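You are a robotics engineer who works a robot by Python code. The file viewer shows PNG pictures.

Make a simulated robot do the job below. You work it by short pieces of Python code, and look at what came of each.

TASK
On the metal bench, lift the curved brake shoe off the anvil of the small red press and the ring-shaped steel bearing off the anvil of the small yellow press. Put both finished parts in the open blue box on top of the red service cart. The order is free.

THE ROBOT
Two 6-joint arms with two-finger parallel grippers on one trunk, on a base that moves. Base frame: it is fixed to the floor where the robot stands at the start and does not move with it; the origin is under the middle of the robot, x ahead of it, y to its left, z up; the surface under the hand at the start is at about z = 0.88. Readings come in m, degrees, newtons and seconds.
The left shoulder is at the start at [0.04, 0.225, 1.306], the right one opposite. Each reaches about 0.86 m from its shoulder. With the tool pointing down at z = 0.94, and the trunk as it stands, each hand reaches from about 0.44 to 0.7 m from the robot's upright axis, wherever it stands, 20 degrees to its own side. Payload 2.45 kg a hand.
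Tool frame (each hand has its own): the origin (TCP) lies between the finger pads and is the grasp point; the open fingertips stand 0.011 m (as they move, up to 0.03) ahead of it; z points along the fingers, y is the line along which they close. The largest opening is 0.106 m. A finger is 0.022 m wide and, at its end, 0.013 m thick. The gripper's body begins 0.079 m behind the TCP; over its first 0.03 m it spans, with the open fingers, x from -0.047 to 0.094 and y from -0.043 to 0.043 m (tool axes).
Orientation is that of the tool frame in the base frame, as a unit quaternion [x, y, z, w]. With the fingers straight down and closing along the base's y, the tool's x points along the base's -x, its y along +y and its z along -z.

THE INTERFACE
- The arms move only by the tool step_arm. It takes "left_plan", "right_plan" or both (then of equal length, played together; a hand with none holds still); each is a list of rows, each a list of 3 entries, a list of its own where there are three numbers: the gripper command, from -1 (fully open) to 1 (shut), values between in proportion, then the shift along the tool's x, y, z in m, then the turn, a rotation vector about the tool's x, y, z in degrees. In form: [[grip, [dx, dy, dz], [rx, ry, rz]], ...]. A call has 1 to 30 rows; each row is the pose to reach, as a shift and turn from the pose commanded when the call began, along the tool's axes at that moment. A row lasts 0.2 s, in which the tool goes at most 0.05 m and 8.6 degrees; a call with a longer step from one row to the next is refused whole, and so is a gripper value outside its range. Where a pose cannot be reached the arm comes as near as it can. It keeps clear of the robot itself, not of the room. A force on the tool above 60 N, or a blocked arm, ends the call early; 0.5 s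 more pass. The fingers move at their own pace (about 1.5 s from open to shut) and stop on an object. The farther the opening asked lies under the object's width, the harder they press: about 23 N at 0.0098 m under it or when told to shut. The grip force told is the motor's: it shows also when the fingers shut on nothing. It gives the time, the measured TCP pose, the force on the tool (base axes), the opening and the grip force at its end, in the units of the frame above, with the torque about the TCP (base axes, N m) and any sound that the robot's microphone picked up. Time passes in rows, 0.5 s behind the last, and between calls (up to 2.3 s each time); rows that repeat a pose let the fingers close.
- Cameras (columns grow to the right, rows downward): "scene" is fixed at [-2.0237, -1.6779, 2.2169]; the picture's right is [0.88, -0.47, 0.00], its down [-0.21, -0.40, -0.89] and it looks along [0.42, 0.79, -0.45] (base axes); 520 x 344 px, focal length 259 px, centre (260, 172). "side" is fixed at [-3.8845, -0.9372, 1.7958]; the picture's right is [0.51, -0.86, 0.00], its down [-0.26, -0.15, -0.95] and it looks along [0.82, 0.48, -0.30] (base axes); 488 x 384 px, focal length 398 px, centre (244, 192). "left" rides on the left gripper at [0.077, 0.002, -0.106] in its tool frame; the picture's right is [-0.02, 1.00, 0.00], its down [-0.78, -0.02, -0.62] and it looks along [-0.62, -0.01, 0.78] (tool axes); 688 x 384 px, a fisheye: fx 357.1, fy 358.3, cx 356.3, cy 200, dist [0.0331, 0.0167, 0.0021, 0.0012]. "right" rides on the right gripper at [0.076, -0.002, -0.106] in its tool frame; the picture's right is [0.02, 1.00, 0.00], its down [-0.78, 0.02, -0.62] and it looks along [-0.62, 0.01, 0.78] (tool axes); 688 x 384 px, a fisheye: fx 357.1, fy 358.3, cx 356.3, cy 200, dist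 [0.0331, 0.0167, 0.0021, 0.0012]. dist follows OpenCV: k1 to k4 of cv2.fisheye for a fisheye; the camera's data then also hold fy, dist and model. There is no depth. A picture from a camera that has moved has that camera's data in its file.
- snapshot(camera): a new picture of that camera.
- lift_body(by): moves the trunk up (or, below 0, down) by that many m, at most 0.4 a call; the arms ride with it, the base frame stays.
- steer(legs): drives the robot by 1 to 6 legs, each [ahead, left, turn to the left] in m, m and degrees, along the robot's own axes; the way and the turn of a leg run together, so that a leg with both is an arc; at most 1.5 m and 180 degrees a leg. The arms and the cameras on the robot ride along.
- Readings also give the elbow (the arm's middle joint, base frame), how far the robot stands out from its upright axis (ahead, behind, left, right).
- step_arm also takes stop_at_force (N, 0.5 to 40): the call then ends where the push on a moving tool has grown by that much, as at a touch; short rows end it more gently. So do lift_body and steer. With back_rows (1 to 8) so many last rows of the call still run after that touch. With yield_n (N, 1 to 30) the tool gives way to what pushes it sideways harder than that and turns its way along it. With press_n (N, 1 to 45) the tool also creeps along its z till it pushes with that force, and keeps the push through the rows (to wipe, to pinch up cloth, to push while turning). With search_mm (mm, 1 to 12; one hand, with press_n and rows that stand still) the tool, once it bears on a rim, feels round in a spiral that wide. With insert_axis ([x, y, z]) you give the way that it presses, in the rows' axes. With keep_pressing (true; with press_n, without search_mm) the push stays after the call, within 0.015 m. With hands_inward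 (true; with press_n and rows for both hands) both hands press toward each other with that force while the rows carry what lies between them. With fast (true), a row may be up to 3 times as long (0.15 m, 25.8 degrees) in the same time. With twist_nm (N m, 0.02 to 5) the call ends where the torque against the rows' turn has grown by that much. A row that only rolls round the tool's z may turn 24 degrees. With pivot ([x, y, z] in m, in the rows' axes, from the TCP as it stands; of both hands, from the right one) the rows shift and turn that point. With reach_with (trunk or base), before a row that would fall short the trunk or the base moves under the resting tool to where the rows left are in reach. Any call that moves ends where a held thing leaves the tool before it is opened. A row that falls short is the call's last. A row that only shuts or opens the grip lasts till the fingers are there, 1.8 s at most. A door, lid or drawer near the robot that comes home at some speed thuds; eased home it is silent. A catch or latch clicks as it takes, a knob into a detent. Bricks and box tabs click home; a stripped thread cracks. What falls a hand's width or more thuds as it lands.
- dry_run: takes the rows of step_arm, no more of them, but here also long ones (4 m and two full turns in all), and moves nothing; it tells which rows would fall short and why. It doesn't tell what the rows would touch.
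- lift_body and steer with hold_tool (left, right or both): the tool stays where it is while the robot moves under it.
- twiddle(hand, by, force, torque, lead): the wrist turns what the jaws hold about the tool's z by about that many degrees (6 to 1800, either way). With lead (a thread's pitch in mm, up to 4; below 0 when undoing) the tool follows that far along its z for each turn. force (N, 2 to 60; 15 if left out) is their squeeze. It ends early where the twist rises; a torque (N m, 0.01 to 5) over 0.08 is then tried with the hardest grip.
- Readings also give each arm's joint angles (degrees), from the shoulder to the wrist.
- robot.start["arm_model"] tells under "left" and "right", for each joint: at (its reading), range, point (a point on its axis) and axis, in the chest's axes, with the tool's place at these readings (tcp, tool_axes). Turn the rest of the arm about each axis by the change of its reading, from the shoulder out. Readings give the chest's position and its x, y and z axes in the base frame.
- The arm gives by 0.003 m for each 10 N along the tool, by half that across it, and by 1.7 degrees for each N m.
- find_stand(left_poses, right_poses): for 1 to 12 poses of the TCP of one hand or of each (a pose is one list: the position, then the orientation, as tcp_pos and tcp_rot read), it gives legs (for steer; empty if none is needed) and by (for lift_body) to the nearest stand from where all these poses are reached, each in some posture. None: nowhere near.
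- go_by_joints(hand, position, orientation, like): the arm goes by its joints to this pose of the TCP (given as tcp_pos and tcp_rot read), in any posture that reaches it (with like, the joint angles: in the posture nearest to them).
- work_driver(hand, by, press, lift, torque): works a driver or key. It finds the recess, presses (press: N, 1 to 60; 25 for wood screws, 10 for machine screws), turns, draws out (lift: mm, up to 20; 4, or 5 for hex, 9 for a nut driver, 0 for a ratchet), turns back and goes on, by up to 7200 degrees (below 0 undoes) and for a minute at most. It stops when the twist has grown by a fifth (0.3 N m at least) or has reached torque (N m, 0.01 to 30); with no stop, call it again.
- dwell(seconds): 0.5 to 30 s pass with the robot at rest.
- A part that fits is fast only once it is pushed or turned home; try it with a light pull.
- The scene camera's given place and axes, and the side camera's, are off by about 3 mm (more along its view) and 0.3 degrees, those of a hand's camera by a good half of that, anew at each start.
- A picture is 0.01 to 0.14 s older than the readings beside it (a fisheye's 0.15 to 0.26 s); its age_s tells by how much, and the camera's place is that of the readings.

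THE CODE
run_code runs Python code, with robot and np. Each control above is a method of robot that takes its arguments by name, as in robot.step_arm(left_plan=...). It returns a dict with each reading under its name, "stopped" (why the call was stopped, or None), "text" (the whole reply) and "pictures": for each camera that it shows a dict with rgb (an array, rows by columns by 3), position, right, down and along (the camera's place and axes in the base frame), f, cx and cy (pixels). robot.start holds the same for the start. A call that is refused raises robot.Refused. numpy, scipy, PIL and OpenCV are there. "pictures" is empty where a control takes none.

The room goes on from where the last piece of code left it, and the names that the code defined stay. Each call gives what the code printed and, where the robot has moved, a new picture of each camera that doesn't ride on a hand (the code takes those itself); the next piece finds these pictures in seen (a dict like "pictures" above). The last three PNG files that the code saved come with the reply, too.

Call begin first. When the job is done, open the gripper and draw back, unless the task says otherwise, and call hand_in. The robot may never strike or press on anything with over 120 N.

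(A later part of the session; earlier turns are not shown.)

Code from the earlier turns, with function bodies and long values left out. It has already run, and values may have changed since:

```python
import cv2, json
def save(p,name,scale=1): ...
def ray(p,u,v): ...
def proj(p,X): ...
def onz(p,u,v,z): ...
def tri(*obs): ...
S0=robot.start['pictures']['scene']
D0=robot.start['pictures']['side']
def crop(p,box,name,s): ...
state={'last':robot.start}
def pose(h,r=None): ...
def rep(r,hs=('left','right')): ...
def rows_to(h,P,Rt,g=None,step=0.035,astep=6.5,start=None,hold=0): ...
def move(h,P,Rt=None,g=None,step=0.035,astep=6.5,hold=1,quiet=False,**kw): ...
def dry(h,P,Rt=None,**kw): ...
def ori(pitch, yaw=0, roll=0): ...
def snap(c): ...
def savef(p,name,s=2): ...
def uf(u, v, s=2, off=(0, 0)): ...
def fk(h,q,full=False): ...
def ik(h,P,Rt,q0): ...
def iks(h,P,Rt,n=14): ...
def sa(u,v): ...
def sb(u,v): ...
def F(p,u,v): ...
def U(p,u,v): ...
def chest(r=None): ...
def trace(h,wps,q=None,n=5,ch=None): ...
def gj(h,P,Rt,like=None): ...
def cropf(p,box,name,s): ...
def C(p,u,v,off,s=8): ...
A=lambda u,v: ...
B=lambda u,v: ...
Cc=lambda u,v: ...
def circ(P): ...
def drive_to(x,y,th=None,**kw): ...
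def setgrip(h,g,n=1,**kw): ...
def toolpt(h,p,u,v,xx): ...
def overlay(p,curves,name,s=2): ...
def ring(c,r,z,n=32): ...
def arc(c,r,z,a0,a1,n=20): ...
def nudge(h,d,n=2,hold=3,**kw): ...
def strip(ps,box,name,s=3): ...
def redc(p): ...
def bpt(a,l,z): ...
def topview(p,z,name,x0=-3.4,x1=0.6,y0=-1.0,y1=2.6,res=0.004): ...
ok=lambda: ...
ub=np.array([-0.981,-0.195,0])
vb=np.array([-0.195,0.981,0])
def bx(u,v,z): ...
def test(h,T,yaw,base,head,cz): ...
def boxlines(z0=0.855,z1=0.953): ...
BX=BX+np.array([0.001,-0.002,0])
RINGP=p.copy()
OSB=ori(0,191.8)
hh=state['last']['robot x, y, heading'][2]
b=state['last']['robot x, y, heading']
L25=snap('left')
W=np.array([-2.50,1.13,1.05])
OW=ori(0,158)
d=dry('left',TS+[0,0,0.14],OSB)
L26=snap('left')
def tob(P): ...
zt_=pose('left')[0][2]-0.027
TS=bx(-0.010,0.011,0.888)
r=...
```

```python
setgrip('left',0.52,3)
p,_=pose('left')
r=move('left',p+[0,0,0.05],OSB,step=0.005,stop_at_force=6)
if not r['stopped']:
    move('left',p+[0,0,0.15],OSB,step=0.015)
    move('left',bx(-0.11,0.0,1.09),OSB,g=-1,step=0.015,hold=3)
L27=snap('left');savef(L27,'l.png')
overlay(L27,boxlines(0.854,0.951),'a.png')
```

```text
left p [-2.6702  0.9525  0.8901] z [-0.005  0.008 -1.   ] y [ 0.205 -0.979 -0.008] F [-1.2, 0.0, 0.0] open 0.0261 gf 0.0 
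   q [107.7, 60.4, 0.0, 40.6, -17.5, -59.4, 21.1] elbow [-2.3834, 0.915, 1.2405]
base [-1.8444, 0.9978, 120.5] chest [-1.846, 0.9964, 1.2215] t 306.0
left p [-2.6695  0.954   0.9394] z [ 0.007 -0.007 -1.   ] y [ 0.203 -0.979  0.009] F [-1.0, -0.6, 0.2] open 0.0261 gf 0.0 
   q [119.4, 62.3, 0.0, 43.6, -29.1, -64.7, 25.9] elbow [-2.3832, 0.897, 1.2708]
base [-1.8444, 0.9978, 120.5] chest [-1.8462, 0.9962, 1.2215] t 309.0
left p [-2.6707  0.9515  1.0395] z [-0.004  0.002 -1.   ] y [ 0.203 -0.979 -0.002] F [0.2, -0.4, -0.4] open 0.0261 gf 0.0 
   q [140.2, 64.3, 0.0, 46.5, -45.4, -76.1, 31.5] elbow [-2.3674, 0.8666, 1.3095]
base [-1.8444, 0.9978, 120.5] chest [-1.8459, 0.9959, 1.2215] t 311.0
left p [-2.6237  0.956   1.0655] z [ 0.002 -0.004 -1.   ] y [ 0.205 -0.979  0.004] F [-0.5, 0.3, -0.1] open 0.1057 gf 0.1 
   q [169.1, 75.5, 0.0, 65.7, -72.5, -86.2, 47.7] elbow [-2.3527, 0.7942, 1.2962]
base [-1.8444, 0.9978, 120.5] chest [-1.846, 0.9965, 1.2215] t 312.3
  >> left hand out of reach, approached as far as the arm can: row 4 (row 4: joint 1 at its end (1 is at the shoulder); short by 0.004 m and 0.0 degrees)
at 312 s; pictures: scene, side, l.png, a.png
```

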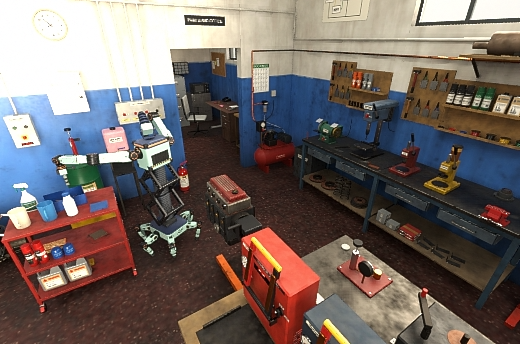

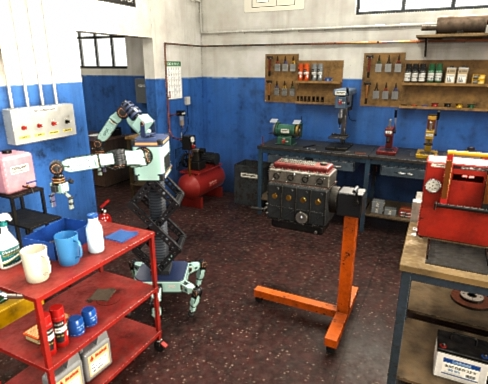

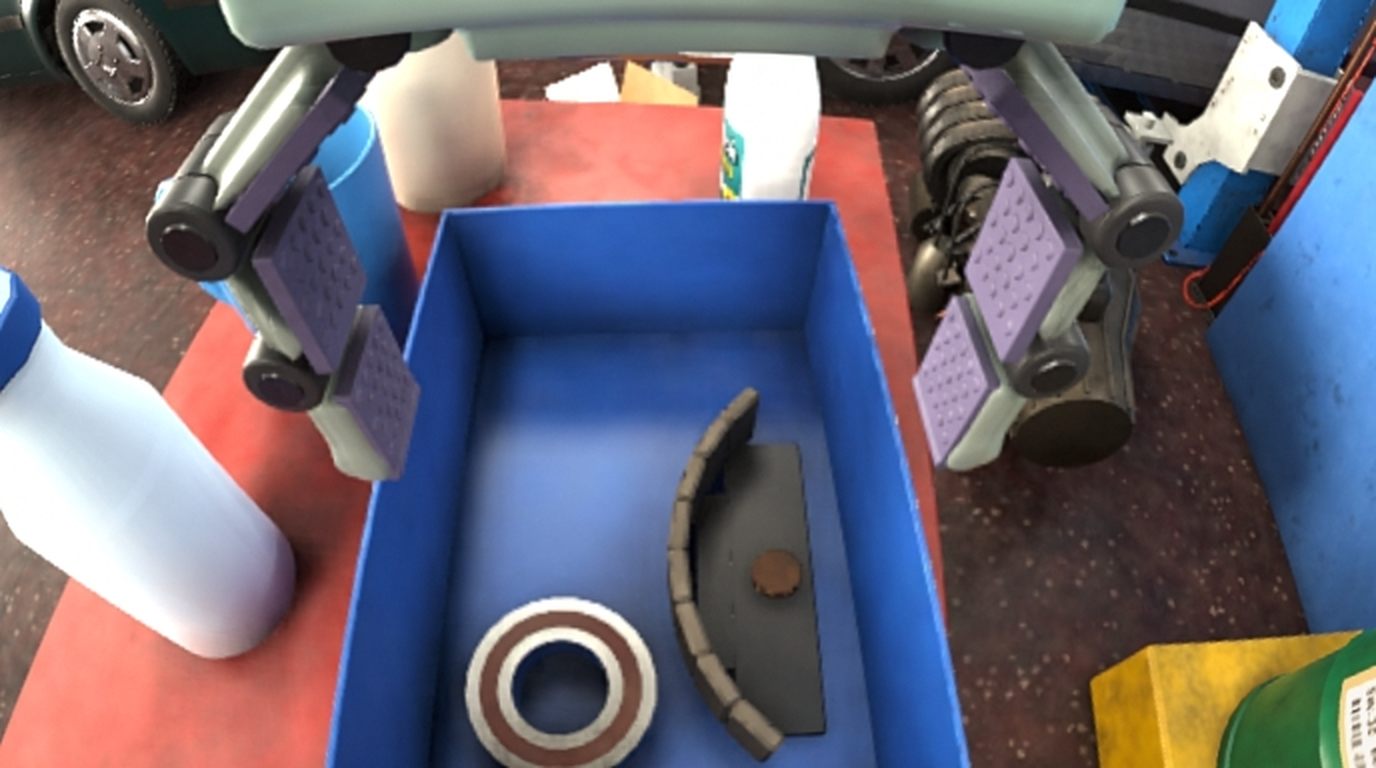

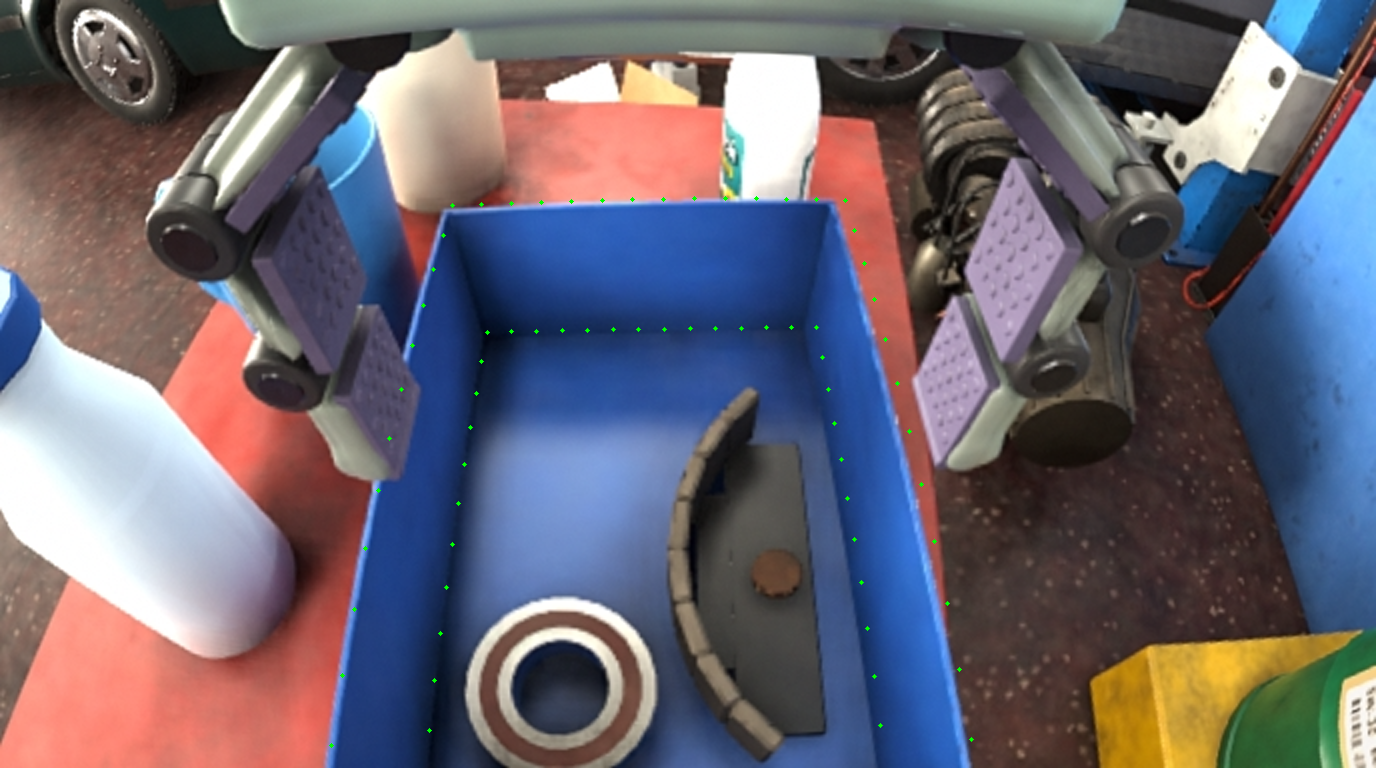

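```python
r=robot.lift_body(by=0.10);state['last']=r
p,_=pose('left')
W2=np.array([-2.50,1.13,1.12])
d=dry('left',W2,OW)
if 'short' not in d['text']:
    move('left',W2,OW,step=0.02,astep=4)
    hh=state['last']['robot x, y, heading'][2]
    d=dry('left',bpt(0.48,0.25,1.10),ori(0,hh))
    if 'short' not in d['text']: move('left',bpt(0.48,0.25,1.10),ori(0,hh),step=0.02,astep=4)
setgrip('right',-1,2)
drive_to(-1.62,1.05)
S1=snap('scene');D1=snap('side')
def pair(a,b,box,s):
    return np.hstack([cv2.resize(np.asarray(x['rgb'])[box[1]:box[3],box[0]:box[2]].astype(np.uint8),None,fx=s,fy=s,interpolation=cv2.INTER_CUBIC) for x in (a,b)])
save(pair(S0,S1,(0,170,140,315),5),'a.png');save(pair(S0,S1,(375,120,515,230),5),'b.png');save(pair(D0,D1,(0,195,175,384),4),'c.png')
```

```text
every row is in reach
left p [-2.4989  1.1288  1.1211] z [ 0.     0.002 -1.   ] y [-0.371 -0.929 -0.002] F [-0.5, -0.5, 1.0] open 0.1057 gf 0.0 
   q [150.9, 52.0, 0.0, 92.1, -53.0, -59.5, 39.8] elbow [-2.3417, 0.893, 1.4807]
base [-1.8444, 0.9977, 120.5] chest [-1.8451, 0.996, 1.3205] t 317.2
every row is in reach
left p [-2.3018  1.2845  1.0987] z [-0.01   0.003 -1.   ] y [-0.864 -0.504  0.007] F [-0.5, -1.1, -0.1] open 0.1057 gf 0.1 
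   q [140.7, 4.3, 0.0, 104.5, -6.2, -35.9, 2.1] elbow [-2.1994, 1.1046, 1.5533]
base [-1.8444, 0.9977, 120.5] chest [-1.8475, 0.9962, 1.3209] t 320.6
right p [-1.8726  1.5242  1.1195] z [ 0.003 -0.002 -1.   ] y [-0.865 -0.501 -0.002] F [-0.1, -0.2, 0.7] open 0.1061 gf 0.1 
   q [144.5, 4.0, 0.0, 106.9, -5.5, -37.8, 2.5] elbow [-1.7618, 1.3408, 1.5689]
base [-1.8444, 0.9978, 120.5] chest [-1.8455, 0.9982, 1.3205] t 321.6
legs [[-0.069, -0.22, 0.0]]
left p [-2.0775  1.3352  1.1002] z [-0.007  0.004 -1.   ] y [-0.862 -0.508  0.004] F [-0.2, -0.8, -0.8] open 0.1057 gf 0.1 
   q [140.7, 4.4, 0.0, 104.4, -6.0, -36.0, 1.9] elbow [-1.9735, 1.1512, 1.5548]
right p [-1.6484  1.5743  1.1197] z [ 0.002 -0.004 -1.   ] y [-0.865 -0.502 -0.   ] F [-0.4, -0.2, 0.1] open 0.1061 gf 0.0 
   q [144.5, 4.1, 0.0, 107.0, -5.6, -37.7, 2.5] elbow [-1.5337, 1.3936, 1.5644]
base [-1.6191, 1.0481, 120.6] chest [-1.6205, 1.048, 1.3209] t 325.9
stands out [0.526, 0.34, 0.389, 0.389]
at 326 s; pictures: scene, side, a.png, b.png, c.png
```

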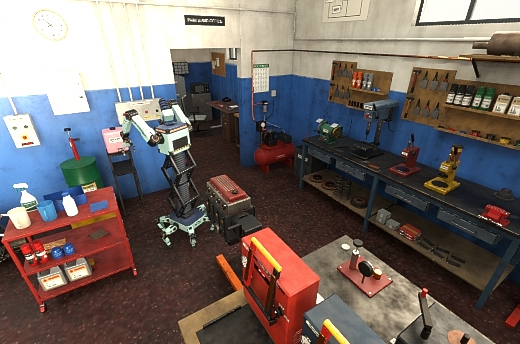

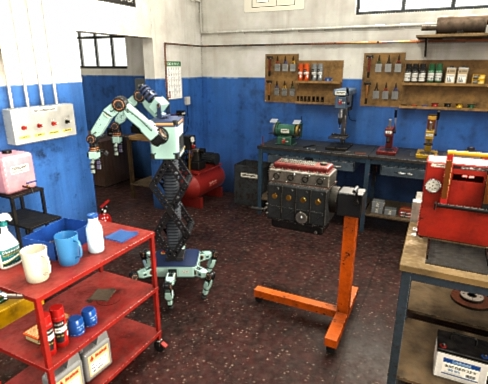

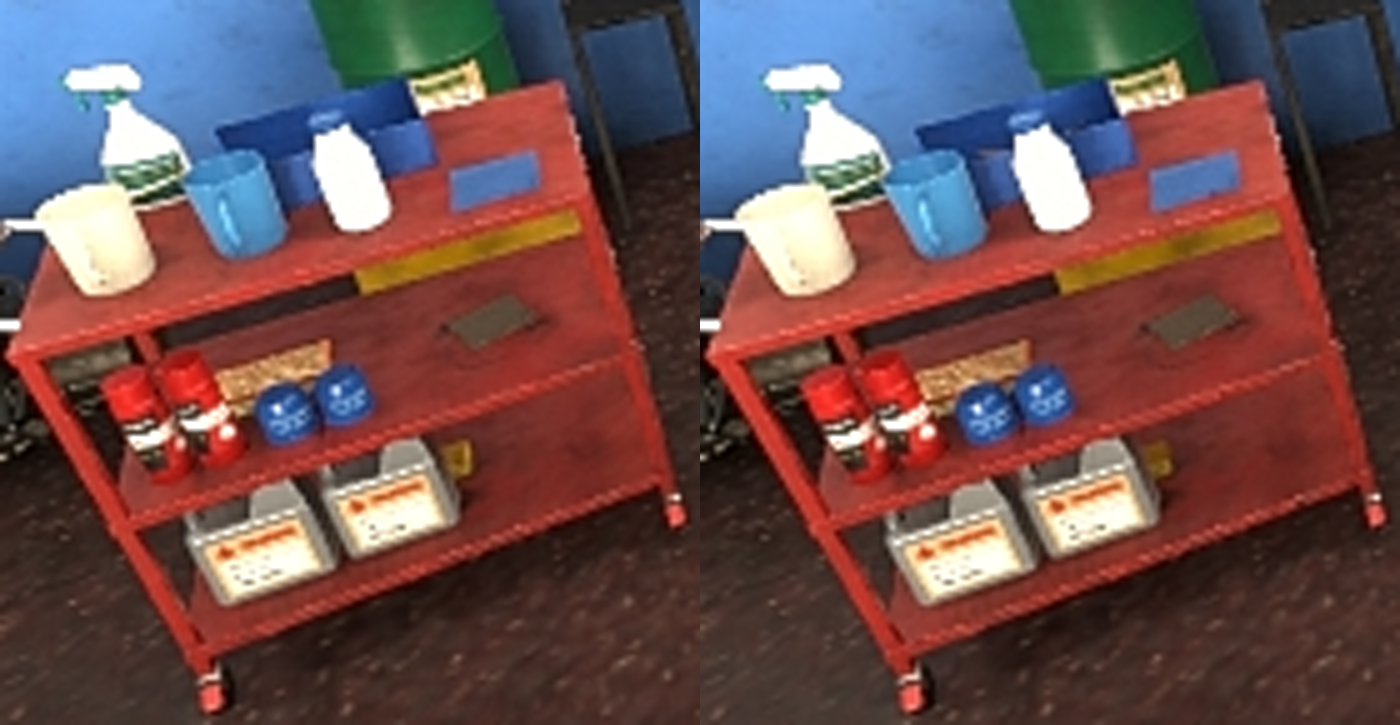

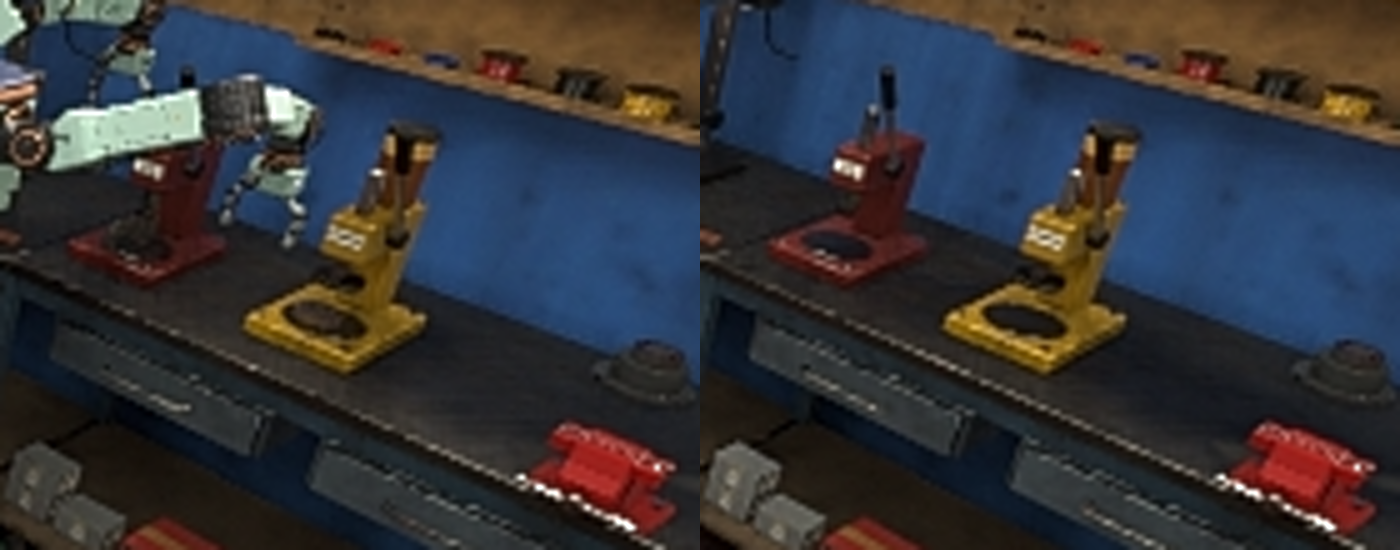

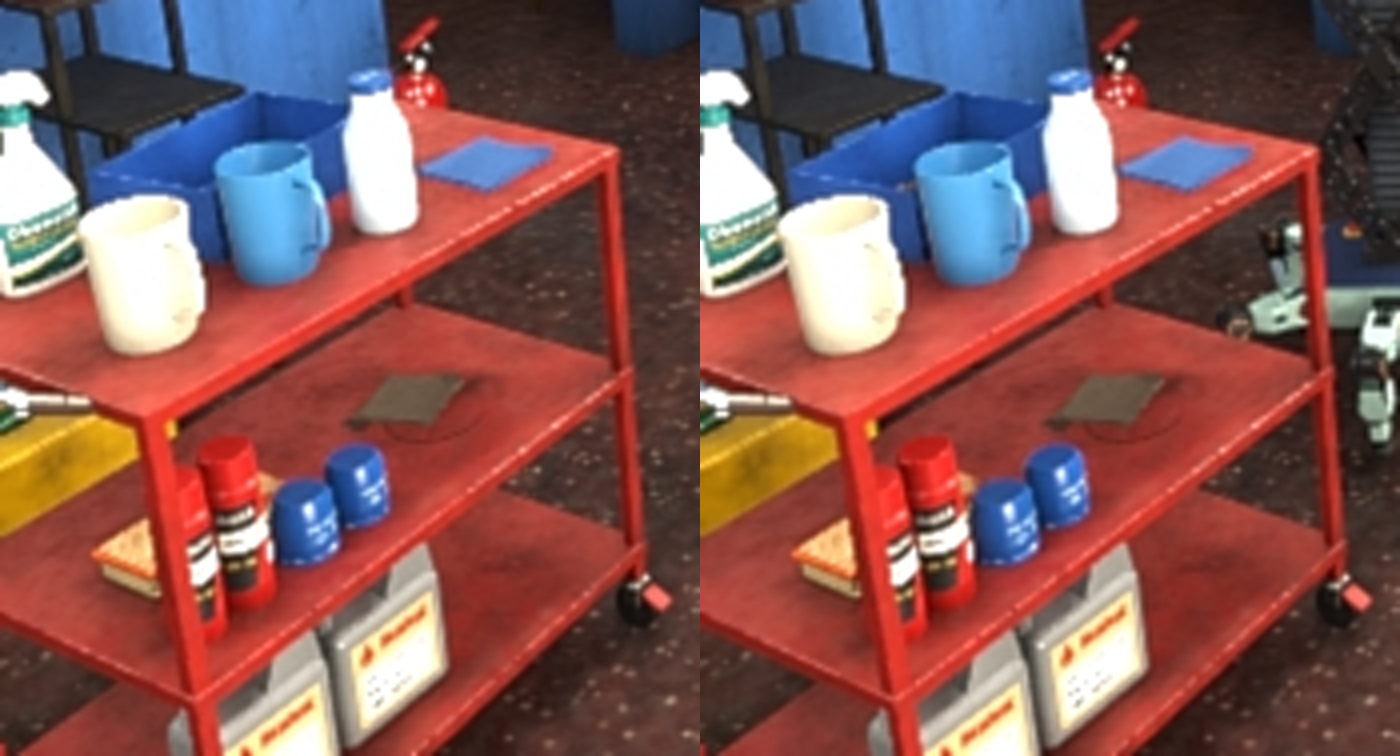

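Request:
hand_in()

```text
Handed in.
```

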